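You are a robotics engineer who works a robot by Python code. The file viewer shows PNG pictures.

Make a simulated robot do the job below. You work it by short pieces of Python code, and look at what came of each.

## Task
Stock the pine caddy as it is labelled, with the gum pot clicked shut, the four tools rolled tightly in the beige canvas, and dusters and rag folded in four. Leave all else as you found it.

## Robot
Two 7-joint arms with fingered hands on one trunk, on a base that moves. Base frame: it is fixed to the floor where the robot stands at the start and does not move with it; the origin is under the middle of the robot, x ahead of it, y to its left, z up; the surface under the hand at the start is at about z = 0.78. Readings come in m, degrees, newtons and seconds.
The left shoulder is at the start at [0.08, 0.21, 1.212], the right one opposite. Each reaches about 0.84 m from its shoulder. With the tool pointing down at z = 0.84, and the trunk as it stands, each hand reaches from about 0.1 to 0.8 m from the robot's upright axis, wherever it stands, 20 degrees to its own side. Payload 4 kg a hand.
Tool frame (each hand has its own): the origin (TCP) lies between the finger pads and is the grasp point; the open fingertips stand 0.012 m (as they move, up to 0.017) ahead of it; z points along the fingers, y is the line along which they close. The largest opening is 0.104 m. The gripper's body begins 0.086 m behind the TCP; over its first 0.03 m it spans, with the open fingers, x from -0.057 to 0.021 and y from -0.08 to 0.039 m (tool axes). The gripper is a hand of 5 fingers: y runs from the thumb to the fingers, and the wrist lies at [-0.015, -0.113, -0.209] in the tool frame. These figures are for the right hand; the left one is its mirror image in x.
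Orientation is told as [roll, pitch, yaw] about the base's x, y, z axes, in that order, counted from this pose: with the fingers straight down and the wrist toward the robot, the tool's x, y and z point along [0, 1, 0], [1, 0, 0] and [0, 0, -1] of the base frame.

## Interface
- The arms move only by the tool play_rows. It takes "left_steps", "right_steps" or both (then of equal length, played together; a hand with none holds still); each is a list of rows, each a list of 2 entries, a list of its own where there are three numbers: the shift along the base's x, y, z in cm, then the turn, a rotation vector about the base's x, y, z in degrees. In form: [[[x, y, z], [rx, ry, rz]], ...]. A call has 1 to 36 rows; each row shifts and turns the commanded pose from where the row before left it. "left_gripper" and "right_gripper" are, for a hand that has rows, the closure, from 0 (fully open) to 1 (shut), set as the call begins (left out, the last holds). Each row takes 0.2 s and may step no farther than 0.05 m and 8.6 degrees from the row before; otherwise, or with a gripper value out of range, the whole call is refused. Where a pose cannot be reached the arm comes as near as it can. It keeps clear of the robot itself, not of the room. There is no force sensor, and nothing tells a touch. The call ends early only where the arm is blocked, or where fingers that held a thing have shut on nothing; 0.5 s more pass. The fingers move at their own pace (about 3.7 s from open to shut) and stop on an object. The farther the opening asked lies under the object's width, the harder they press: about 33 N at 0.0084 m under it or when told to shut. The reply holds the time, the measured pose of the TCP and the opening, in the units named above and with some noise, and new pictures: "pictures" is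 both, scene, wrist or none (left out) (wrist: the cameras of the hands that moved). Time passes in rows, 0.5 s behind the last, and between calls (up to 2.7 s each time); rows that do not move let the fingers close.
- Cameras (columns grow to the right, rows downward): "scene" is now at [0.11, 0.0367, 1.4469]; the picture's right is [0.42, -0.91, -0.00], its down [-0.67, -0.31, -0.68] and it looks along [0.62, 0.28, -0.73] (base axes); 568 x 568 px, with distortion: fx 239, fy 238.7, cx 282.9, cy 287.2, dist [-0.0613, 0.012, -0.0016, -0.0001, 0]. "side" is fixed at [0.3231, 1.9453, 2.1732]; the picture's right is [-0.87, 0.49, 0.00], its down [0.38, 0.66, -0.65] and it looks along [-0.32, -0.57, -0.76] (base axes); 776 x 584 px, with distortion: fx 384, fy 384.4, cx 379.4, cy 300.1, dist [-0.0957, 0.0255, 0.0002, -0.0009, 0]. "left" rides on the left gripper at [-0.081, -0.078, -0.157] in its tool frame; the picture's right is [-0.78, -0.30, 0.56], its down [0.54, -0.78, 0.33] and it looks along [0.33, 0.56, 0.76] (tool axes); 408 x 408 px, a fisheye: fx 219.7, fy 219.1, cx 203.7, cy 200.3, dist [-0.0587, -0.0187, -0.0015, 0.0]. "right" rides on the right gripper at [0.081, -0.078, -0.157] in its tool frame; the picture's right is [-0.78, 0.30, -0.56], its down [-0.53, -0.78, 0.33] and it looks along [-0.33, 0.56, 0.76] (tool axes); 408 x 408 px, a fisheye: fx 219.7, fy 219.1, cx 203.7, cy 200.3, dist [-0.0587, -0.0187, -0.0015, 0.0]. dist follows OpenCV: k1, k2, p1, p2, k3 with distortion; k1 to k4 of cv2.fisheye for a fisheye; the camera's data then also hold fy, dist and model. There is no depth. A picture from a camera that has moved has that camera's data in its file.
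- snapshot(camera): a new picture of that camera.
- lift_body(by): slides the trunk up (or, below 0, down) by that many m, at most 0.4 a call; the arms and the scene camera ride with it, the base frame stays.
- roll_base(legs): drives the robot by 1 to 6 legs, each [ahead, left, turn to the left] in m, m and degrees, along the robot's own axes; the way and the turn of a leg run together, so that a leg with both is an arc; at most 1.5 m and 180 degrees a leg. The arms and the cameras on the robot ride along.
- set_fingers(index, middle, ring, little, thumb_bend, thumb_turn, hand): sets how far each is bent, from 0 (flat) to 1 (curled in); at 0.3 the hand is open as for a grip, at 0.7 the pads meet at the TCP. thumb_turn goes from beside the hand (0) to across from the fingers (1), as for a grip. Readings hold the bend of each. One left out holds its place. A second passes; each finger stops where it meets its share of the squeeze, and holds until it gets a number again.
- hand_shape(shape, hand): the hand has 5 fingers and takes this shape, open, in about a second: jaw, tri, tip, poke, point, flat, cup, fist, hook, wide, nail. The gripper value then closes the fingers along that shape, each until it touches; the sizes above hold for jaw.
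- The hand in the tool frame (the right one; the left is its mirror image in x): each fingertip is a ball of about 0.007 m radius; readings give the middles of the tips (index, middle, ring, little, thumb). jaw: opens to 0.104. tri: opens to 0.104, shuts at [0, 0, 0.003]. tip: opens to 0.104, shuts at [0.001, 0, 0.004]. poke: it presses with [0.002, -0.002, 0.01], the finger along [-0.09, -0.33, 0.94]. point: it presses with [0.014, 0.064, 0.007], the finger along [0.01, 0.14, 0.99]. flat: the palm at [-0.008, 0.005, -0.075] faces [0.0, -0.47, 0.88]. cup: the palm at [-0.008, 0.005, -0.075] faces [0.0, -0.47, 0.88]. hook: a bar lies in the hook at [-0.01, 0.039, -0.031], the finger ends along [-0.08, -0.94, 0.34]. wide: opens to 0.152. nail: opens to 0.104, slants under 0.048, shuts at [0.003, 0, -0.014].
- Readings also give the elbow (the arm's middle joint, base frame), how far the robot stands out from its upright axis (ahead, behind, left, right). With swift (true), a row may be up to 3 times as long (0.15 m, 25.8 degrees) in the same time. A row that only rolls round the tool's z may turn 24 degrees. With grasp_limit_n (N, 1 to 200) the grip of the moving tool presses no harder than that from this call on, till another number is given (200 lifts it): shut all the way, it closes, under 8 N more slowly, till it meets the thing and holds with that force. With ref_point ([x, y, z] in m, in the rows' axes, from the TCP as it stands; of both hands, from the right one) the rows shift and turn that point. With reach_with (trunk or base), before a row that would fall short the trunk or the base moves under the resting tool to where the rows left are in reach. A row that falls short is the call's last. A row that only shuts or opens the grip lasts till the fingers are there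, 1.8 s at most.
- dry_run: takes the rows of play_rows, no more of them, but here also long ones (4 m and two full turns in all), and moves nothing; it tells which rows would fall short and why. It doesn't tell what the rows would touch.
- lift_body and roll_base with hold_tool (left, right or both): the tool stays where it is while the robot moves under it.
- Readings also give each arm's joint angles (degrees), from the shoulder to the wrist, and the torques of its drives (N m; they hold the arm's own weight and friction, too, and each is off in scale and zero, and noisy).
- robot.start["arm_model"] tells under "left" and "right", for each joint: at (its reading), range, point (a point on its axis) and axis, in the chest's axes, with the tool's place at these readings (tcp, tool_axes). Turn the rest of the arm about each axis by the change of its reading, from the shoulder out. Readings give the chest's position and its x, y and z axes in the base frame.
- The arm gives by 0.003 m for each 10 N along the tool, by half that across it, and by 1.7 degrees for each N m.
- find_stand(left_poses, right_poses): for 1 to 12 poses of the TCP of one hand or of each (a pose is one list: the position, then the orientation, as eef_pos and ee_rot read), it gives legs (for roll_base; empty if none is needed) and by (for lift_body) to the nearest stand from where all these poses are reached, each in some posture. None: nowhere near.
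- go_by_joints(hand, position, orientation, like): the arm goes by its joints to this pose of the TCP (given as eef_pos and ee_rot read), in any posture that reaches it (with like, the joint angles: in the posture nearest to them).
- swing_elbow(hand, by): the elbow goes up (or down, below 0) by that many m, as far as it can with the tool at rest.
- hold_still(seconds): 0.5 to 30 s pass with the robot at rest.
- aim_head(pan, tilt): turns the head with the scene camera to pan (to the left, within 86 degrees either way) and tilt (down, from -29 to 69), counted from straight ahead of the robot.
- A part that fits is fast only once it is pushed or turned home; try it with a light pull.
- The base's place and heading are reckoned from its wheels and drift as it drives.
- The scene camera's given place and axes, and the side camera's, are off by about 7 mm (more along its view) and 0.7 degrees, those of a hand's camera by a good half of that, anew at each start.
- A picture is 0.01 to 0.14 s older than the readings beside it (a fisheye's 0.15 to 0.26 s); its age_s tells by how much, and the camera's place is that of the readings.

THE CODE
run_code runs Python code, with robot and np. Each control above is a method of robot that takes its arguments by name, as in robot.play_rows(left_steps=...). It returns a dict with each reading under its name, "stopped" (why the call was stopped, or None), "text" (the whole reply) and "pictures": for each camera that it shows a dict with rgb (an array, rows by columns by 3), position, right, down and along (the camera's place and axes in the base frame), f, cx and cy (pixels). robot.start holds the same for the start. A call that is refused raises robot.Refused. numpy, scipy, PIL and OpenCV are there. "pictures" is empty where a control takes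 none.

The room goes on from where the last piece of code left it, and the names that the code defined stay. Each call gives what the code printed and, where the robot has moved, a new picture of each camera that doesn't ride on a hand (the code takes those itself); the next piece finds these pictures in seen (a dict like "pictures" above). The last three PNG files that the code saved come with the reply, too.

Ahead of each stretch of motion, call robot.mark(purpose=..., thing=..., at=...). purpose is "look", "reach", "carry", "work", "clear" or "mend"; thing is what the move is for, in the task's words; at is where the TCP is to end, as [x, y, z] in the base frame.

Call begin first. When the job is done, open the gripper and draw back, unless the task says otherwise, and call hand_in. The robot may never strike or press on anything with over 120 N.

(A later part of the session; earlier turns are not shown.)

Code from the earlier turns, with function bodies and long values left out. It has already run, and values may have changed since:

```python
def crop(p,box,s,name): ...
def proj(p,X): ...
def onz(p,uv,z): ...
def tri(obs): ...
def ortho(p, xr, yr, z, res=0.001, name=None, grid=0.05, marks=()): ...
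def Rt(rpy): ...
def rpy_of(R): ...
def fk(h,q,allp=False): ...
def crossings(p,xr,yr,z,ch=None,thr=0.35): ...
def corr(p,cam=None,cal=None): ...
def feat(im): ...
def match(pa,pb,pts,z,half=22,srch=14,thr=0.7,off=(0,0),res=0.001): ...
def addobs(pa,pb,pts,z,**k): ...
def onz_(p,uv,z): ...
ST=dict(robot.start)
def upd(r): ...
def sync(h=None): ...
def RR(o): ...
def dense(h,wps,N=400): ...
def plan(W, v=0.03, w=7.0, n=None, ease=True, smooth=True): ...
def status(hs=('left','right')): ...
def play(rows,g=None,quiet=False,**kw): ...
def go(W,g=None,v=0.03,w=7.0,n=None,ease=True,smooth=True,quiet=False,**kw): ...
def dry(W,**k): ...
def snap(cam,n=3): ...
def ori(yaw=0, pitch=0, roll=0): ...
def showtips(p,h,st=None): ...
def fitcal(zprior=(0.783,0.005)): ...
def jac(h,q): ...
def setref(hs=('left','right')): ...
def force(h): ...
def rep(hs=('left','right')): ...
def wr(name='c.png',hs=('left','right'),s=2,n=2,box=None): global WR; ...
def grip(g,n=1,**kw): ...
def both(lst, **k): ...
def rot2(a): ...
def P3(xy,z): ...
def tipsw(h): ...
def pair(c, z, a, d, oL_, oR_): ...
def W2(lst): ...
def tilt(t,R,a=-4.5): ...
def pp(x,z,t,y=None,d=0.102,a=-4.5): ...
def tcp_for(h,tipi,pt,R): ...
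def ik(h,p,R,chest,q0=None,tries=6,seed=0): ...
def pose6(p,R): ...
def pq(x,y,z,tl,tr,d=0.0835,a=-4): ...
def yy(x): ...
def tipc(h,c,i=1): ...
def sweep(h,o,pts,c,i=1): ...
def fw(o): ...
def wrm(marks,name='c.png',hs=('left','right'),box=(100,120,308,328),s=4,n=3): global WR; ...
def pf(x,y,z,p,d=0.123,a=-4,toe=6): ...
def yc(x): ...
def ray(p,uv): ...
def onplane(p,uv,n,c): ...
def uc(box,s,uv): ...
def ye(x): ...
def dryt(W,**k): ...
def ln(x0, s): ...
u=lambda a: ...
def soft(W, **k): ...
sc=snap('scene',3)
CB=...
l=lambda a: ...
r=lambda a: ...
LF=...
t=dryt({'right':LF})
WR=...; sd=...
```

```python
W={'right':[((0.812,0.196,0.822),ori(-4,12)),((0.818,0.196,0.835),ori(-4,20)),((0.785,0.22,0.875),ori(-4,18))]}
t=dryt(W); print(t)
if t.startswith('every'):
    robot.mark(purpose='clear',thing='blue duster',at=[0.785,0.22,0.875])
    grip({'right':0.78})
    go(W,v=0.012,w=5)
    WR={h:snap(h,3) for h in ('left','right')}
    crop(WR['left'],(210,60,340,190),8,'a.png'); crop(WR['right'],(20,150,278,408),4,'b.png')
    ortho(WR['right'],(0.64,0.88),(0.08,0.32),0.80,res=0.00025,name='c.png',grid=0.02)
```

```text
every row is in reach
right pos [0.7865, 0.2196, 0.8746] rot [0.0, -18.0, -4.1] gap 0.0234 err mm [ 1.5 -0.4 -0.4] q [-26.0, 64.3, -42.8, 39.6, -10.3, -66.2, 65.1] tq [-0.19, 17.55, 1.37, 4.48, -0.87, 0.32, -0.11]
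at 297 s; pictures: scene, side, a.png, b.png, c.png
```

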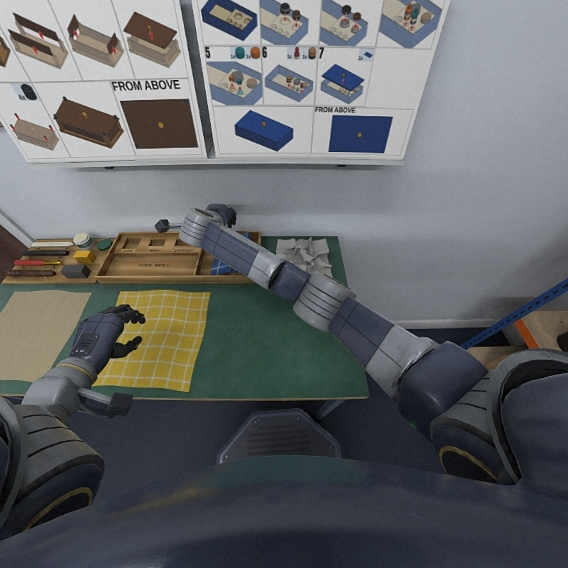

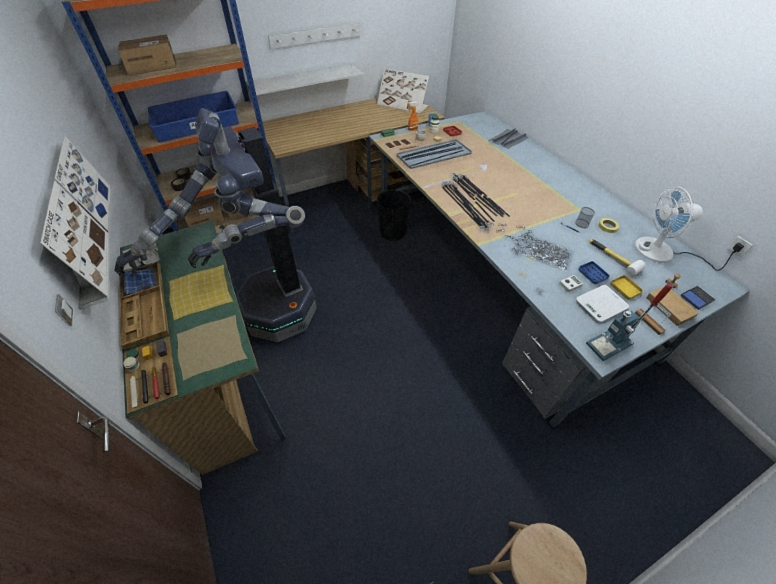

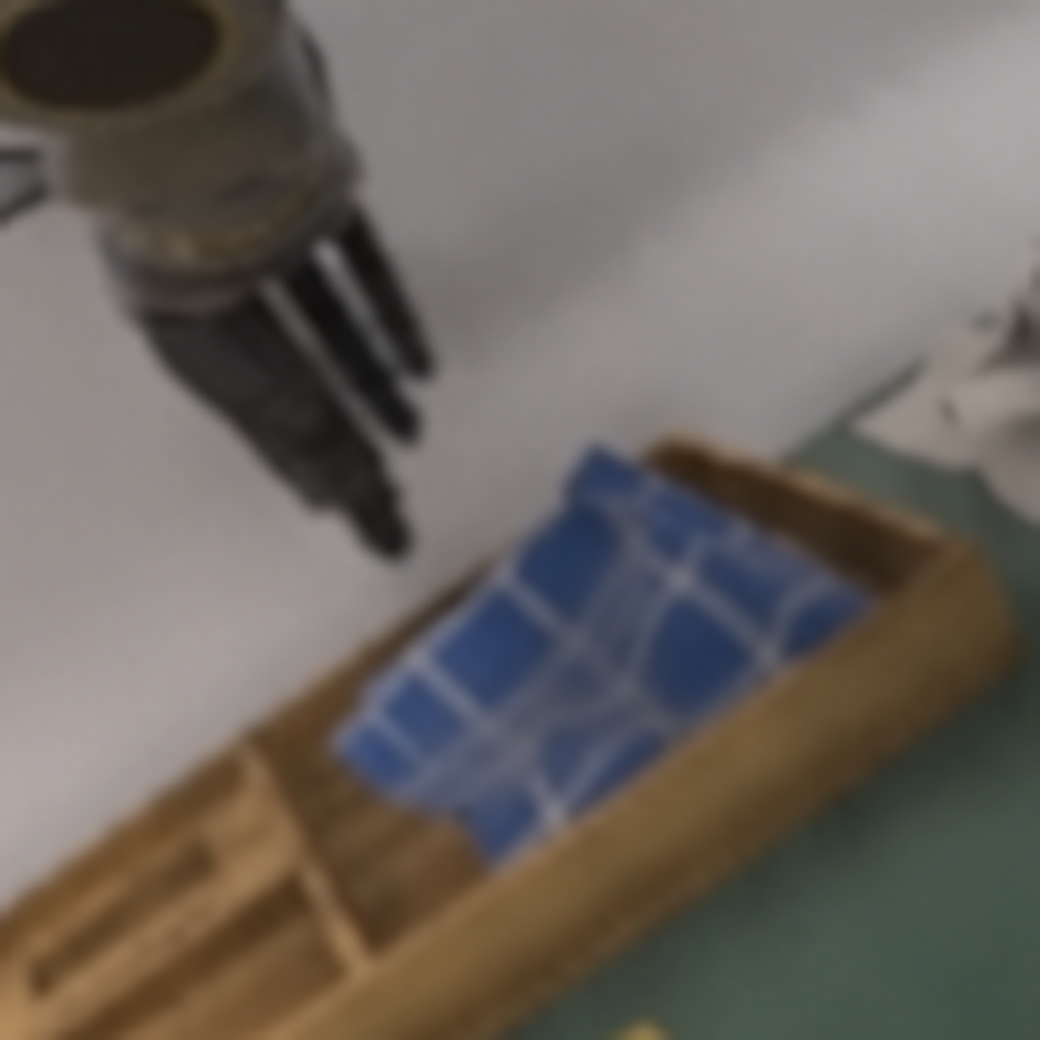

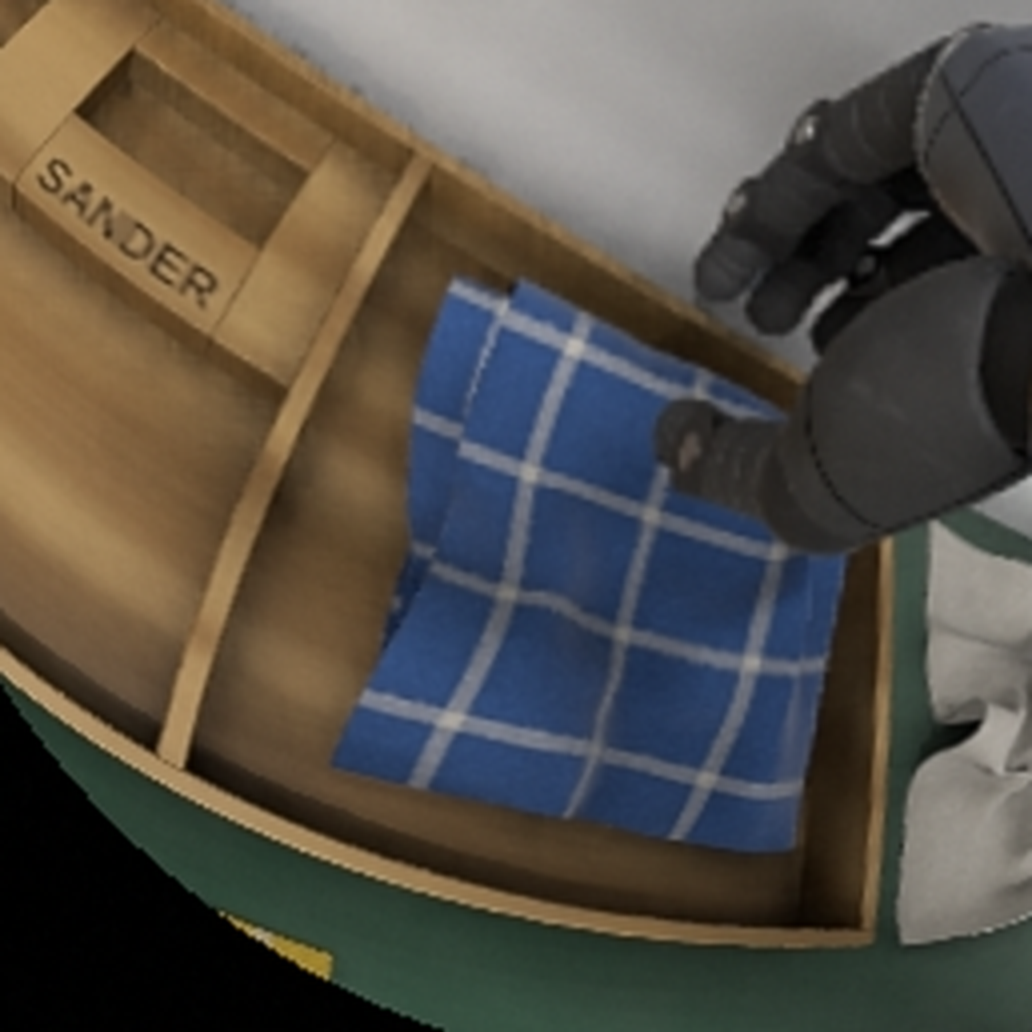

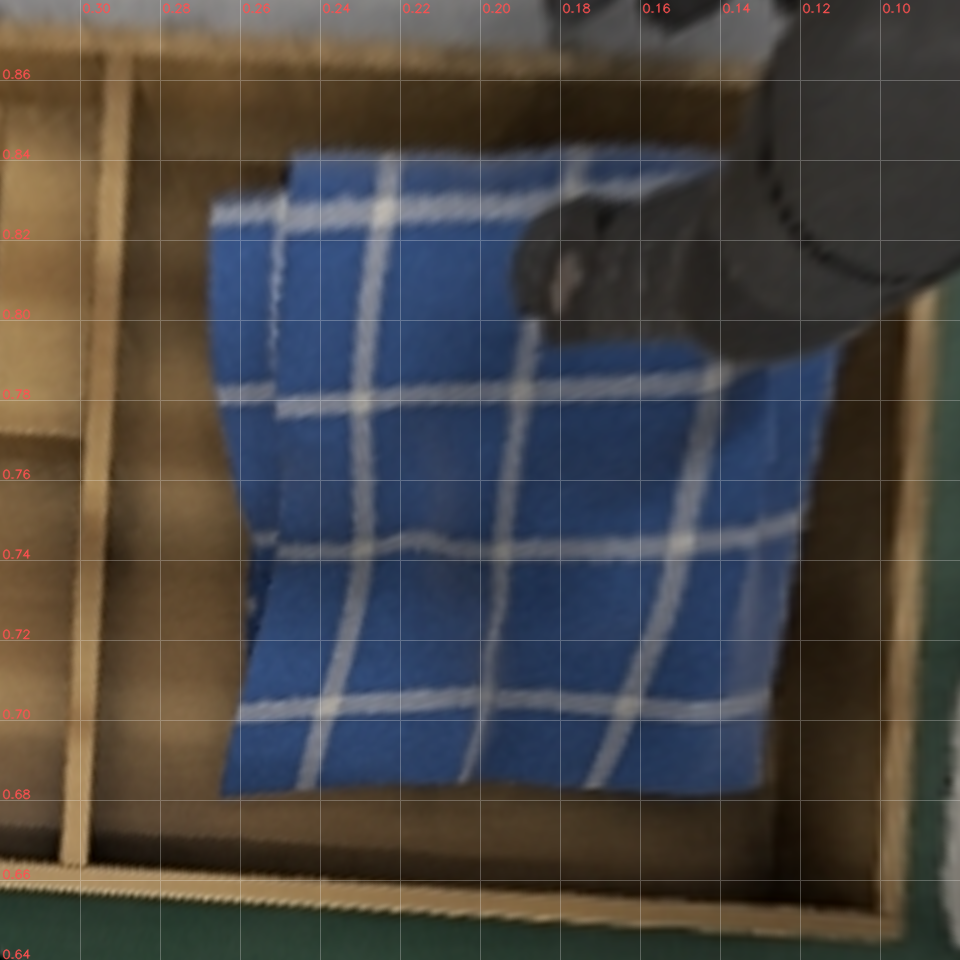

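```python
ortho(sc,(0.60,0.88),(-0.18,0.12),0.783,res=0.0003,name='a.png',grid=0.02)
ortho(WR['right'],(0.60,0.88),(-0.18,0.12),0.783,res=0.0003,name='b.png',grid=0.02)
```

```text
at 297 s; pictures: a.png, b.png
```

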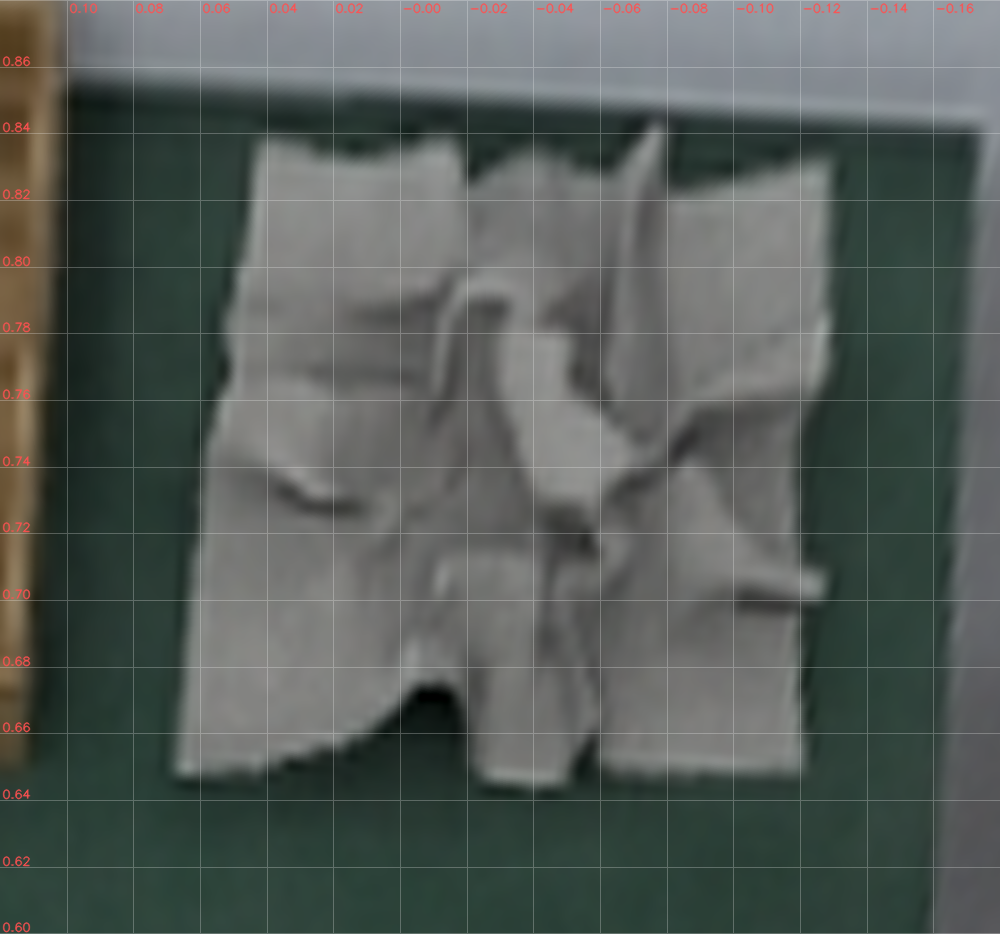

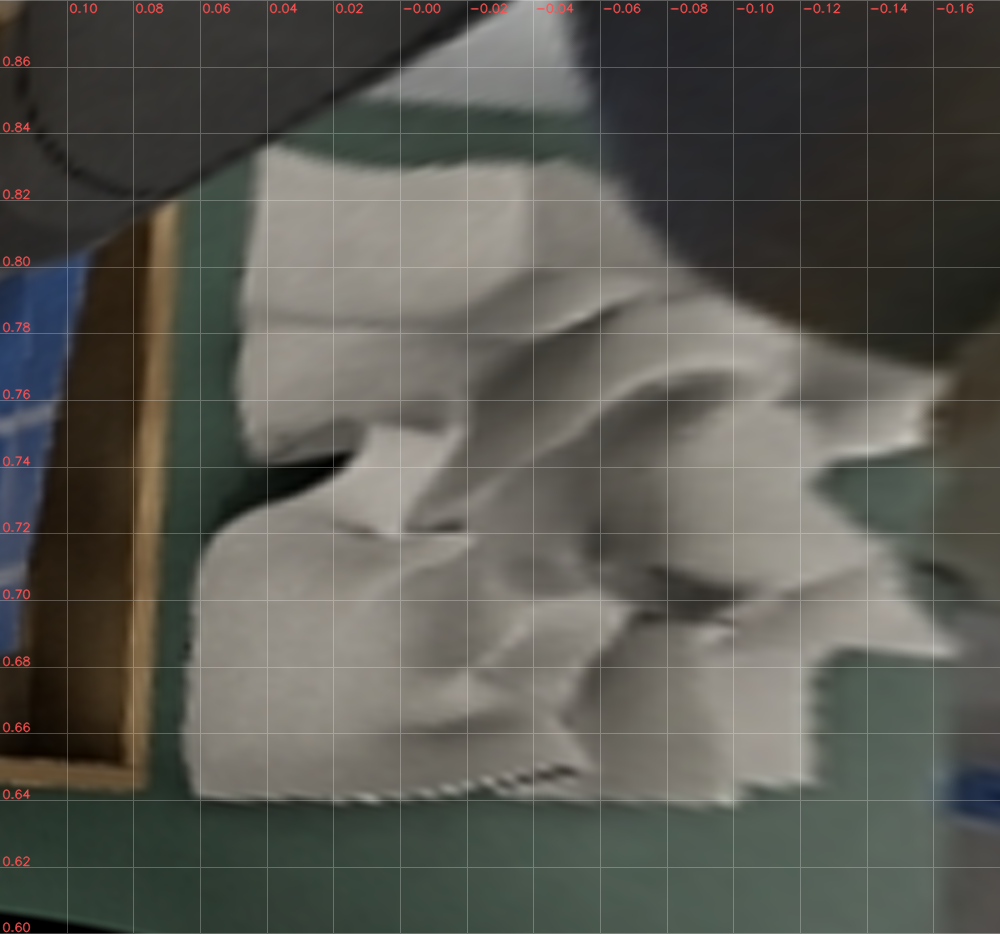

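```python
robot.mark(purpose='reach',thing='rag',at=[0.668,-0.098,0.79])
upd(robot.roll_base(legs=[[-0.175,-0.075,0]])); sync(); print(ST['robot x, y, heading']); status()
oL=ori(-30,4); oR=ori(26,4)
W={'left':[((0.36,0.26,0.91),ori(-10,22)),((0.58,0.13,0.88),ori(-25,10)),((0.668,0.044,0.825),oL)],
   'right':[((0.62,0.03,0.885),ori(8,15)),((0.65,-0.08,0.87),ori(22,8)),((0.667,-0.098,0.825),oR)]}
t=dryt(W); print(t)
if t.startswith('every'):
    go(W,g={'left':1.0,'right':1.0},v=0.035)
    setref()
    wrm([(0.668,0.044,0.782),(0.667,-0.098,0.782)],box=(60,120,348,408),s=3)
    sc=snap('scene',3); ortho(sc,(0.55,0.88),(-0.2,0.15),0.783,res=0.0004,name='a.png',grid=0.02)
```

```text
[-0.0624, 0.0031, 0.4]
left pos [0.2727, 0.2877, 0.9089] rot [-0.1, -30.1, -5.2] gap 0.0263 err mm [0. 0. 0.] q [-31.3, -66.5, 51.8, 141.6, 55.3, -20.7, -10.0] tq [0.28, -6.41, 2.38, 5.39, 0.21, 1.37, -0.05]
right pos [0.612, 0.1441, 0.8725] rot [-0.1, -17.8, -4.3] gap 0.0234 err mm [0. 0. 0.] q [-26.2, 64.5, -42.7, 39.2, -10.3, -66.1, 65.1] tq [-0.29, 16.85, 1.5, 5.52, -0.92, 0.31, -0.12]
every row is in reach
left pos [0.665, 0.0413, 0.8262] rot [0.3, -4.2, -29.9] gap 0.0 err mm [-3.  -2.7  1.2] q [-16.4, 62.0, 20.6, 34.9, 1.1, -58.0, -30.5] tq [-0.13, 16.51, -0.45, 6.54, 0.42, 0.79, -0.04]
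right pos [0.6649, -0.0993, 0.8269] rot [0.4, -4.4, 25.7] gap 0.0 err mm [-2.1 -1.3  1.9] q [8.3, 60.6, -35.1, 41.8, 39.3, -55.6, -13.3] tq [-0.4, 16.54, 2.41, 5.13, 0.16, 0.9, -0.01]
at 304 s; pictures: scene, side, c.png, a.png
```

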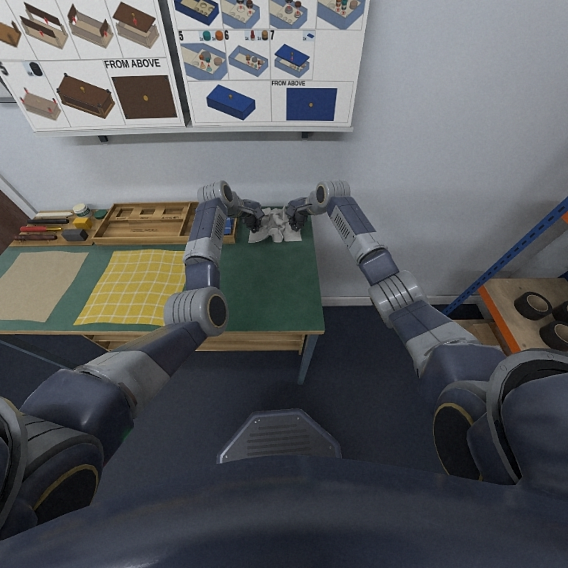

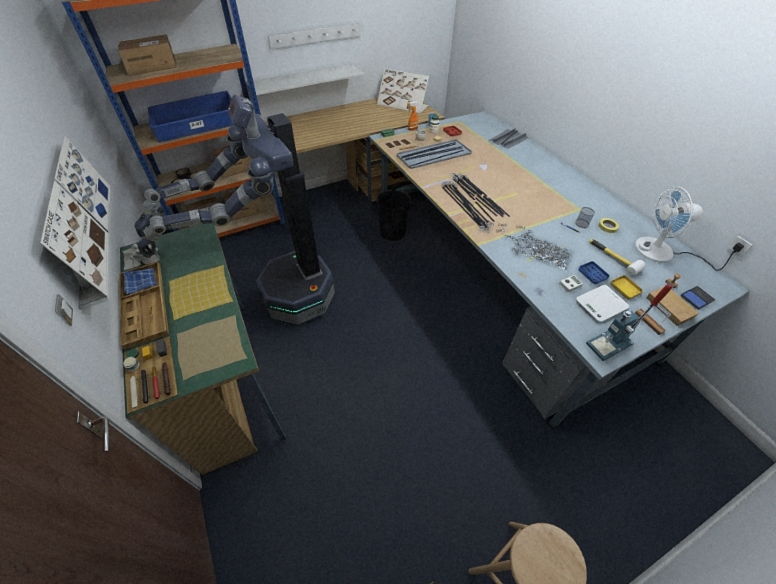

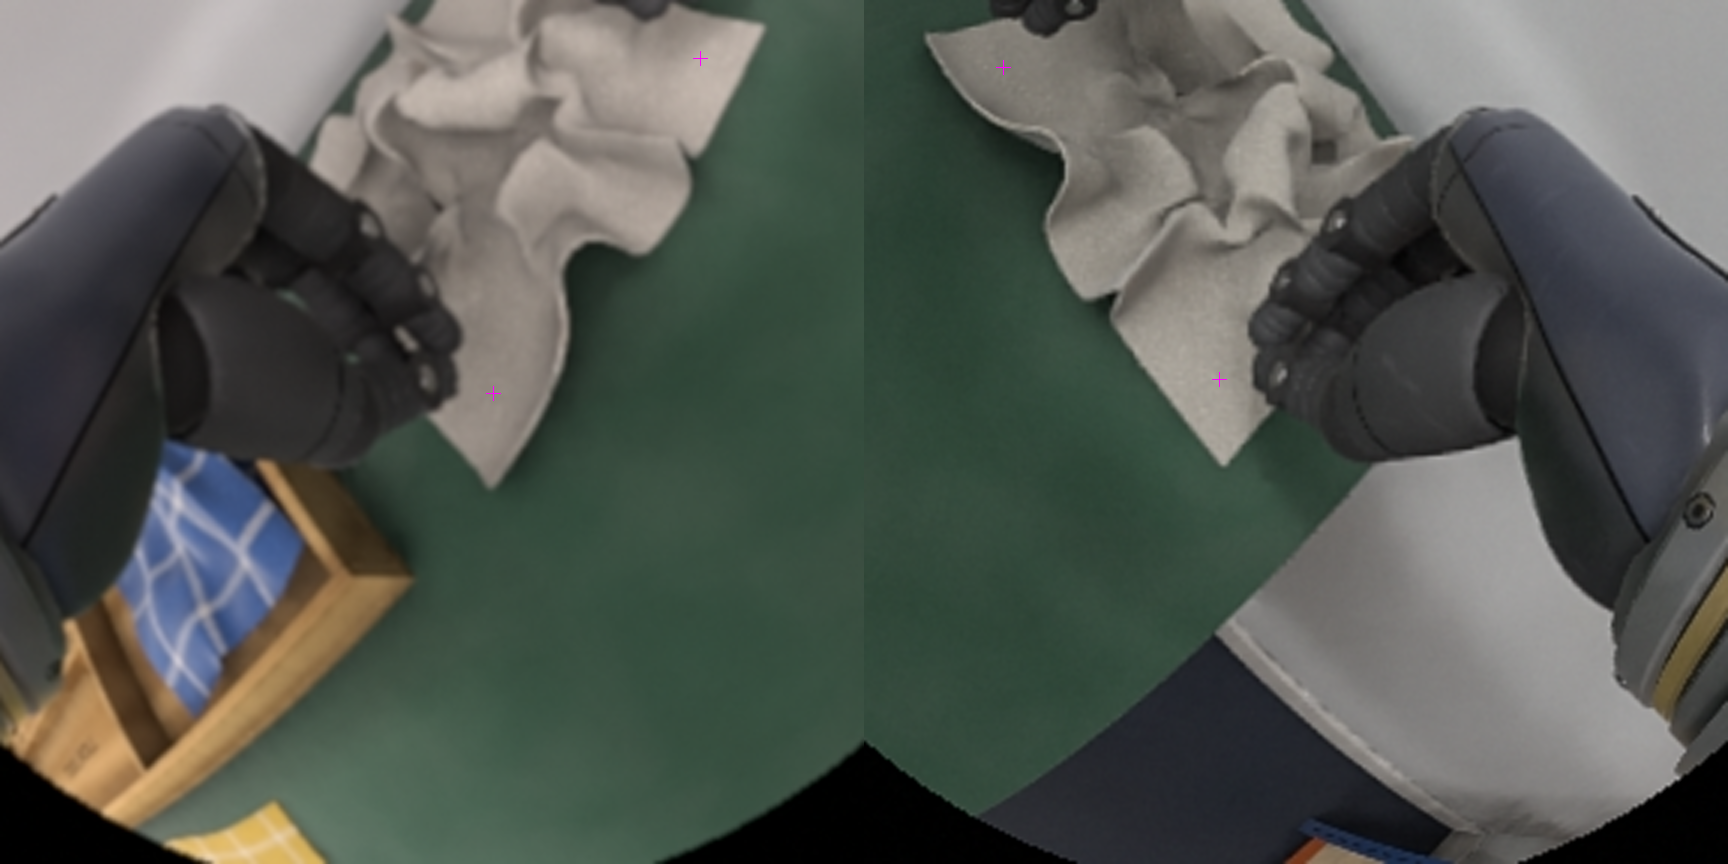

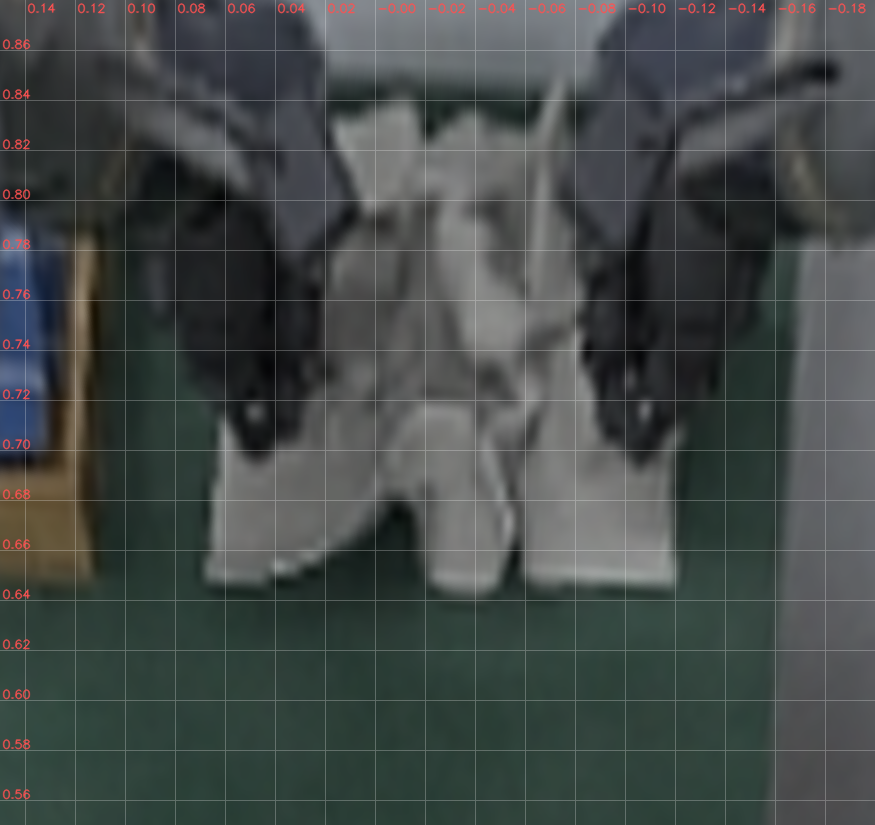

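```python
zc=0.7905
robot.mark(purpose='work',thing='rag',at=[0.548,-0.11,zc])
go({'left':[((0.668,0.044,zc),oL)],'right':[((0.667,-0.098,zc),oR)]},n=3,quiet=True); rep()
go({'left':[((0.62,0.055,zc),ori(-27,4)),((0.56,0.085,zc),ori(-19,4))],'right':[((0.617,-0.105,zc),ori(22,4)),((0.548,-0.110,zc),ori(12,4))]},v=0.018,quiet=True); rep()
wr('c.png')
sc=snap('scene',3); ortho(sc,(0.45,0.88),(-0.2,0.2),0.783,res=0.0005,name='a.png',grid=0.02)
```

```text
l cmd z 0.7905 err [-3.  -2.5  1.5] F [-0.   0.   0.2] gap 0.0 tipz [  4.    4.7   0.1 -12.3   2.3] tipy [ 5.3  2.1  0.4  3.  -3. ]
r cmd z 0.7905 err [-2.3 -1.6  1.8] F [ 0.9 -0.2 -0. ] gap 0.0 tipz [  4.    3.1   0.1 -11.8  -0.2] tipy [ 6.  -0.2  0.8  2.1  2.6]
l cmd z 0.7905 err [-3.  -2.5  1.5] F [-2.4 -0.   7.9] gap 0.0 tipz [  4.3   3.6  -0.5 -12.1  -0.6] tipy [ 5.4 -1.4  0.   0.5  7. ]
r cmd z 0.7905 err [-3.  -1.   2.5] F [-1.7 -0.5  5.9] gap 0.0 tipz [  5.9   2.8   0.1 -11.8  -0.7] tipy [ 6.3 -2.3  0.8  2.1  5.5]
at 314 s; pictures: scene, side, c.png, a.png
```

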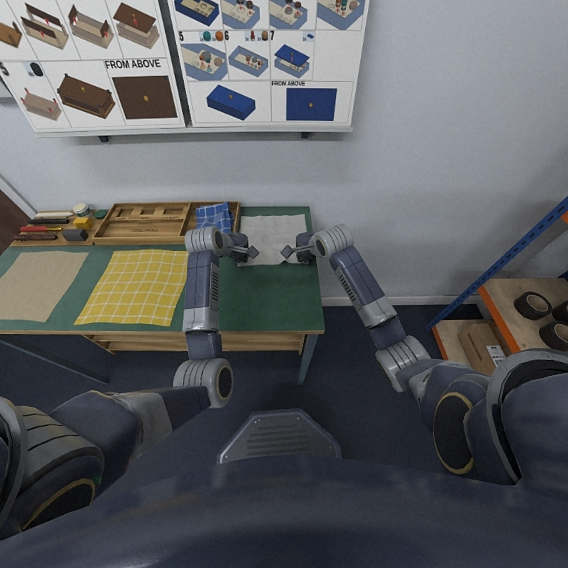

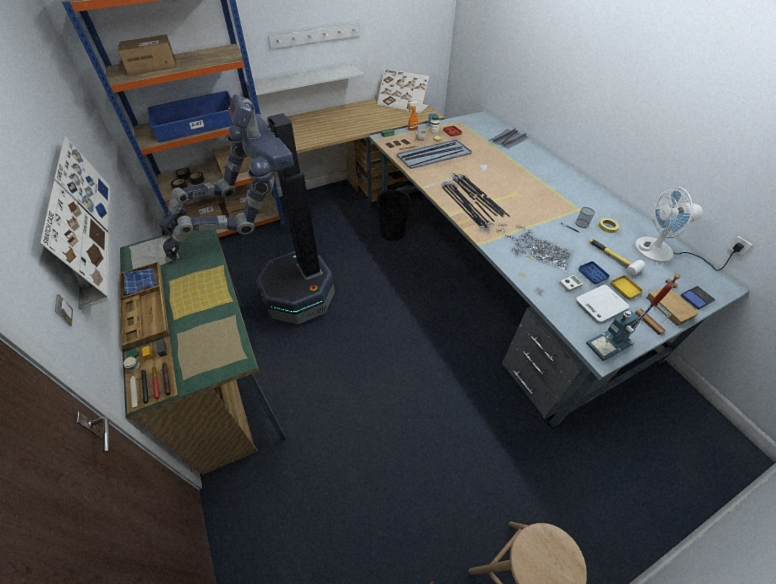

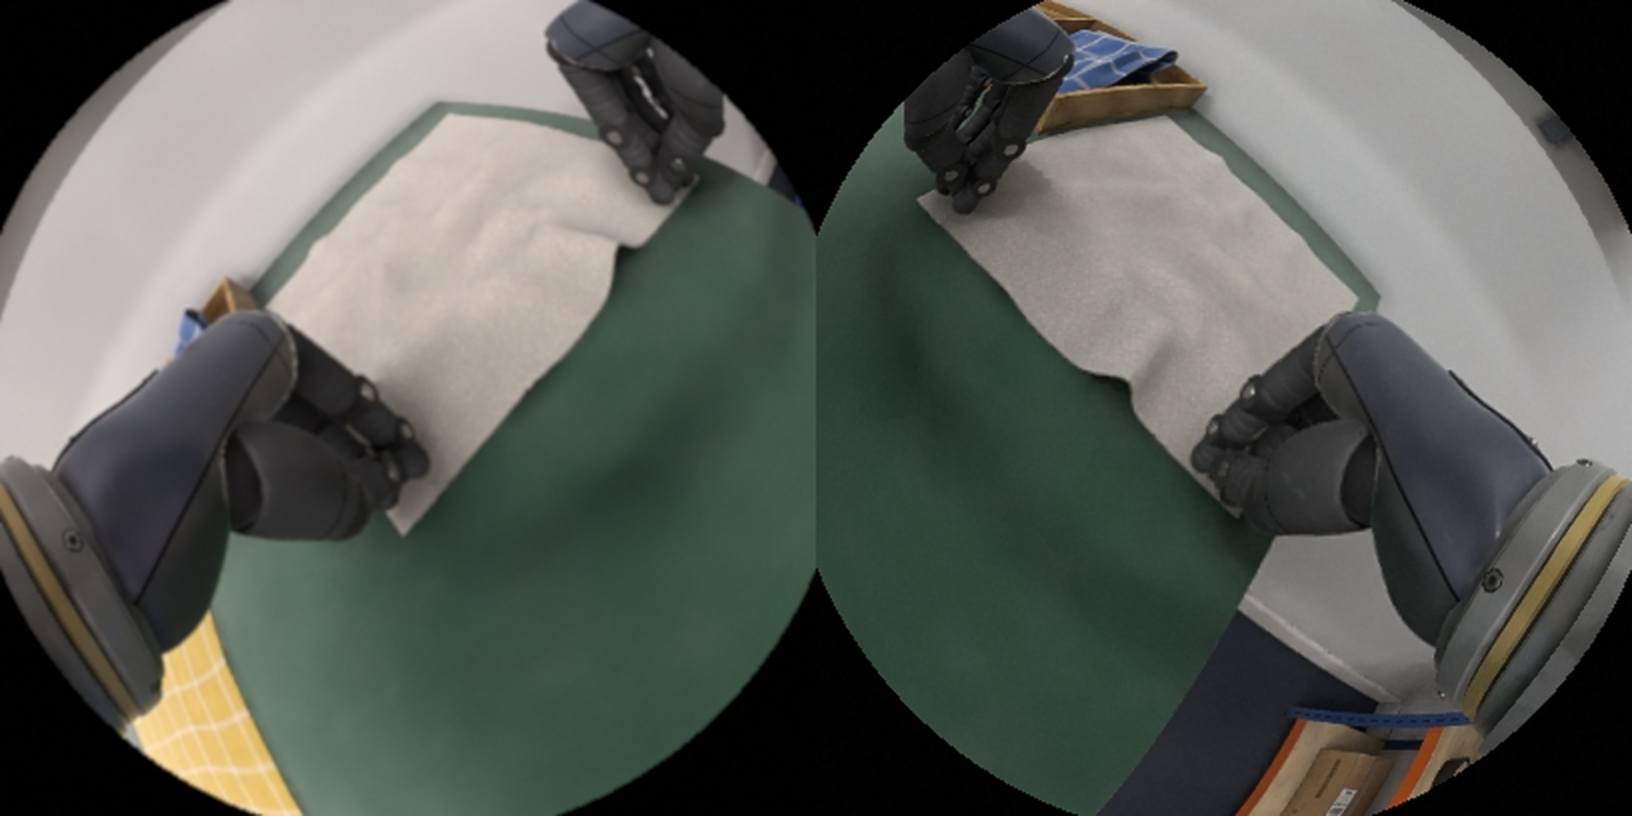

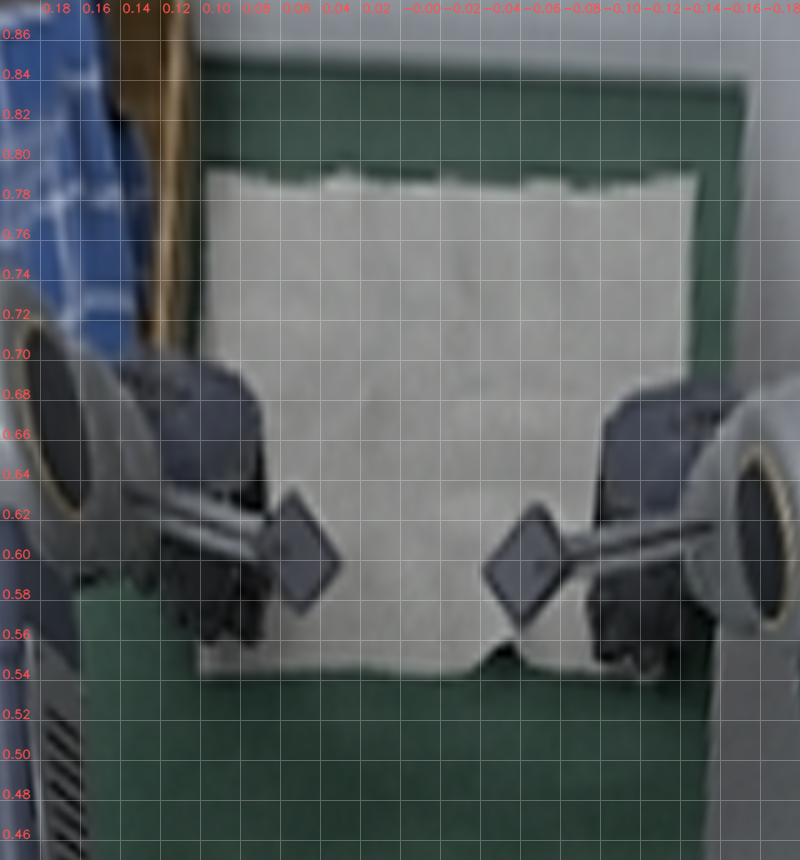

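```python
zc=0.7905
H={'left':[((0.566,0.083,0.803),ori(-22,4)),((0.585,0.072,0.803),ori(-28,4)),((0.588,0.070,zc),ori(-28,4))],
   'right':[((0.555,-0.107,0.803),ori(15,4)),((0.583,-0.090,0.803),ori(24,4)),((0.586,-0.088,zc),ori(24,4))]}
D={'left':[((0.50,0.064,zc),ori(-28,4)),((0.337,0.051,zc+0.0005),ori(-28,4))],'right':[((0.492,-0.104,zc),ori(22,4)),((0.320,-0.122,zc+0.0005),ori(20,4))]}
t=dryt({h:H[h]+D[h] for h in H}); print(t)
if t.startswith('every'):
    robot.mark(purpose='work',thing='rag',at=[0.32,-0.122,zc])
    go(H,v=0.015,quiet=True); rep()
    go(D,v=0.024,quiet=True); rep()
    wr('c.png')
    sc=snap('scene',3); ortho(sc,(0.22,0.66),(-0.24,0.2),0.783,res=0.0005,name='a.png',grid=0.02)
```

```text
every row is in reach
l cmd z 0.7905 err [-3.7 -2.6  1.3] F [-2.2  1.2  5.1] gap 0.0 tipz [  5.3   1.8   0.9 -11.2  -0.9] tipy [ 4.9 -0.3  3.5  5.2  0.1]
r cmd z 0.7905 err [-3.3 -1.   1.7] F [-1.3 -0.8  4.6] gap 0.0 tipz [  4.5   1.8   0.2 -11.9  -0.2] tipy [ 5.1 -2.1  2.6  6.3 -0.5]
l cmd z 0.7910 err [-3.1 -2.1  1.5] F [ 0.6 -2.3  9. ] gap 0.0 tipz [  2.6   3.1  -0.3 -12.1  -3.1] tipy [-0.4 -1.   0.   1.4 10. ]
r cmd z 0.7910 err [-2.7 -2.   2.3] F [ 4.7 -6.4  4.7] gap 0.0 tipz [  5.    1.9   0.2 -11.9  -4.1] tipy [ 4.2 -2.4  2.6  6.3  1.6]
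at 328 s; pictures: scene, side, c.png, a.png
```

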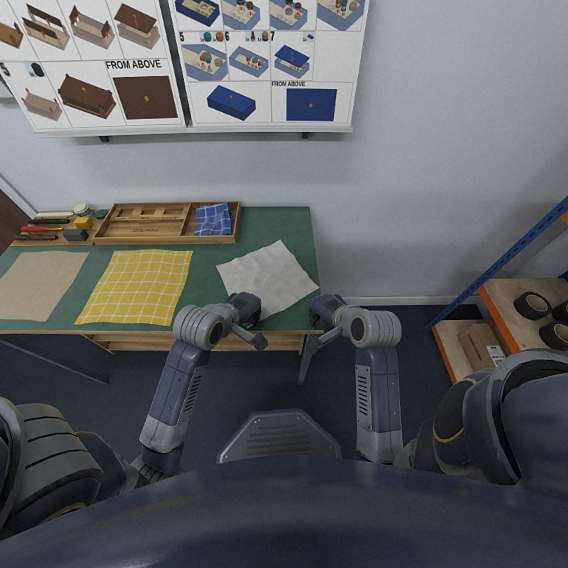

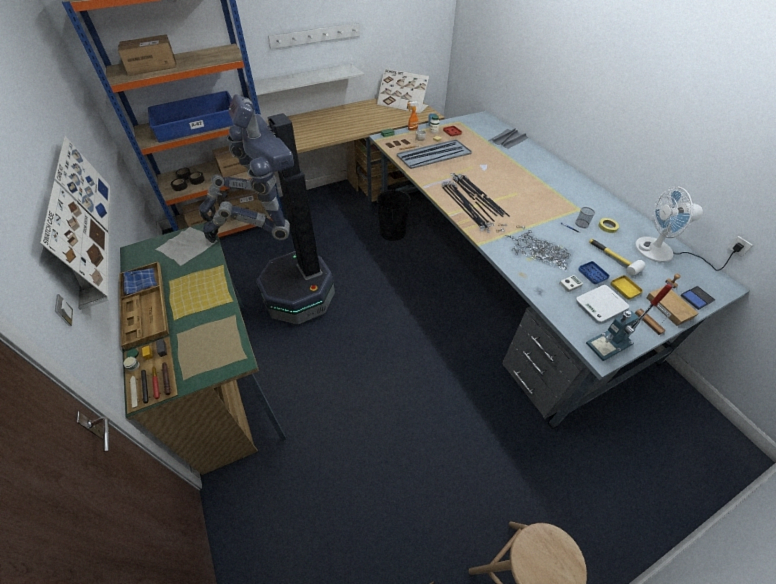

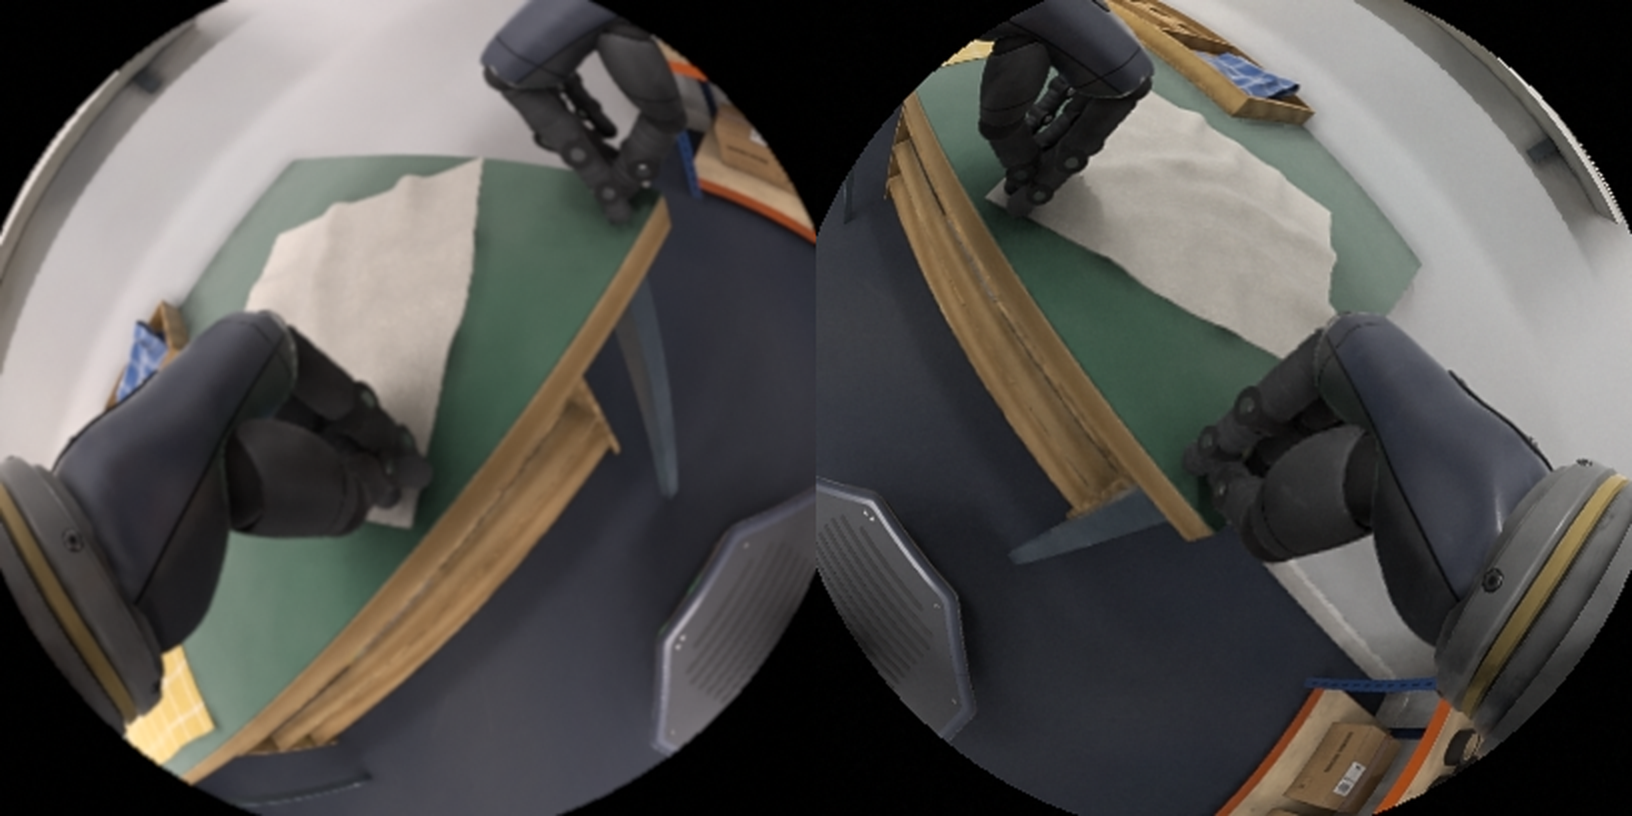

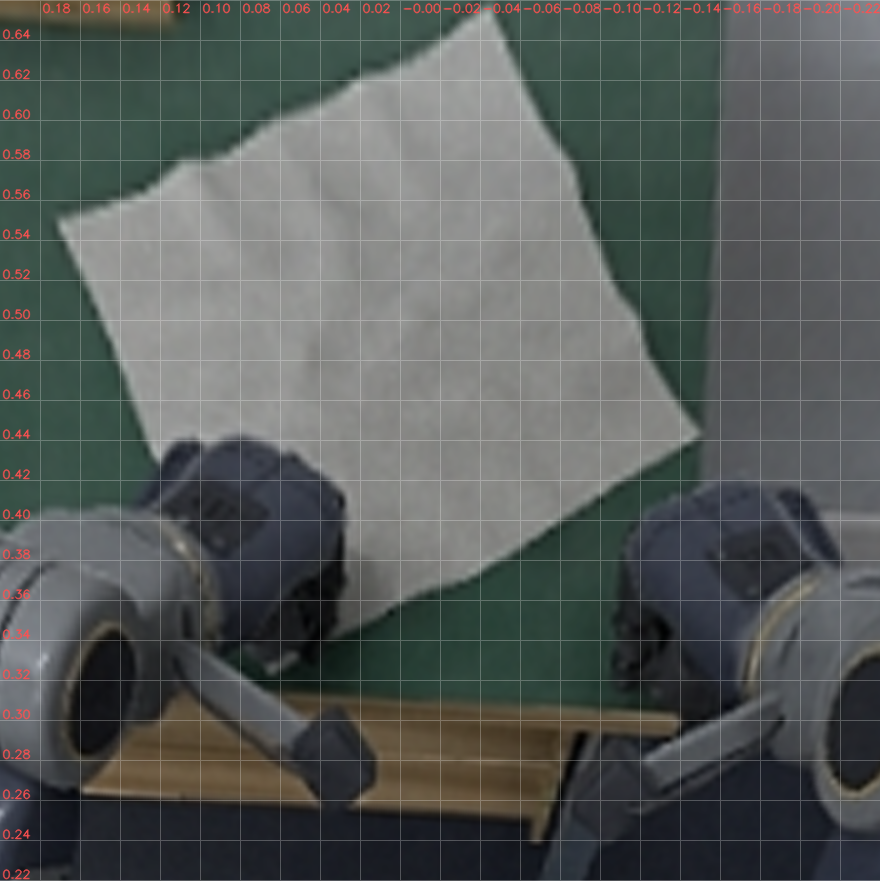

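```python
oL=ori(13,2); oR=ori(41,2)
W={'left':[((0.342,0.055,0.812),ori(-20,3)),((0.370,0.060,0.818),ori(5,2)),((0.378,0.062,0.806),oL)],
   'right':[((0.345,-0.12,0.82),ori(24,3)),((0.44,-0.11,0.83),ori(38,2)),((0.471,-0.103,0.806),oR)]}
t=dryt(W); print(t)
if t.startswith('every'):
    robot.mark(purpose='mend',thing='rag',at=[0.471,-0.103,0.79])
    go(W,g={'left':0.55,'right':0.55},v=0.02)
    setref()
    m=[]
    for h in ('left','right'):
        for i in (0,1,2,4): p_=tipsw(h)[i].copy(); p_[2]=0.782; m.append(p_)
    wrm(m,box=(60,120,348,408),s=3)
    print(ST['left_fingertips'],ST['right_fingertips'])
```

```text
every row is in reach
left pos [0.3757, 0.06, 0.8068] rot [0.0, -1.9, 12.8] gap 0.0454 err mm [-2.3 -2.   0.8] q [-45.5, 11.7, 11.9, 109.2, -29.1, -90.7, 37.4] tq [0.19, 7.0, 0.05, 5.2, -0.4, 0.84, -0.06]
right pos [0.4682, -0.1045, 0.8079] rot [0.1, -2.4, 41.1] gap 0.0464 err mm [-2.8 -1.5  1.9] q [29.2, 30.4, -42.2, 92.1, 36.4, -77.2, -21.2] tq [0.09, 9.27, 2.15, 5.54, 0.31, 0.74, -0.02]
[[-0.0061, 0.0298, 0.004], [0.0112, 0.029, 0.0042], [0.0276, 0.0314, -0.0001], [0.0421, 0.0325, -0.0114], [0.0003, -0.0311, 0.0032]] [[0.0059, 0.0307, 0.0039], [-0.0107, 0.0314, 0.0043], [-0.0283, 0.0312, -0.0003], [-0.0429, 0.0331, -0.0125], [-0.0006, -0.0318, 0.0023]]
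at 334 s; pictures: scene, side, c.png
```

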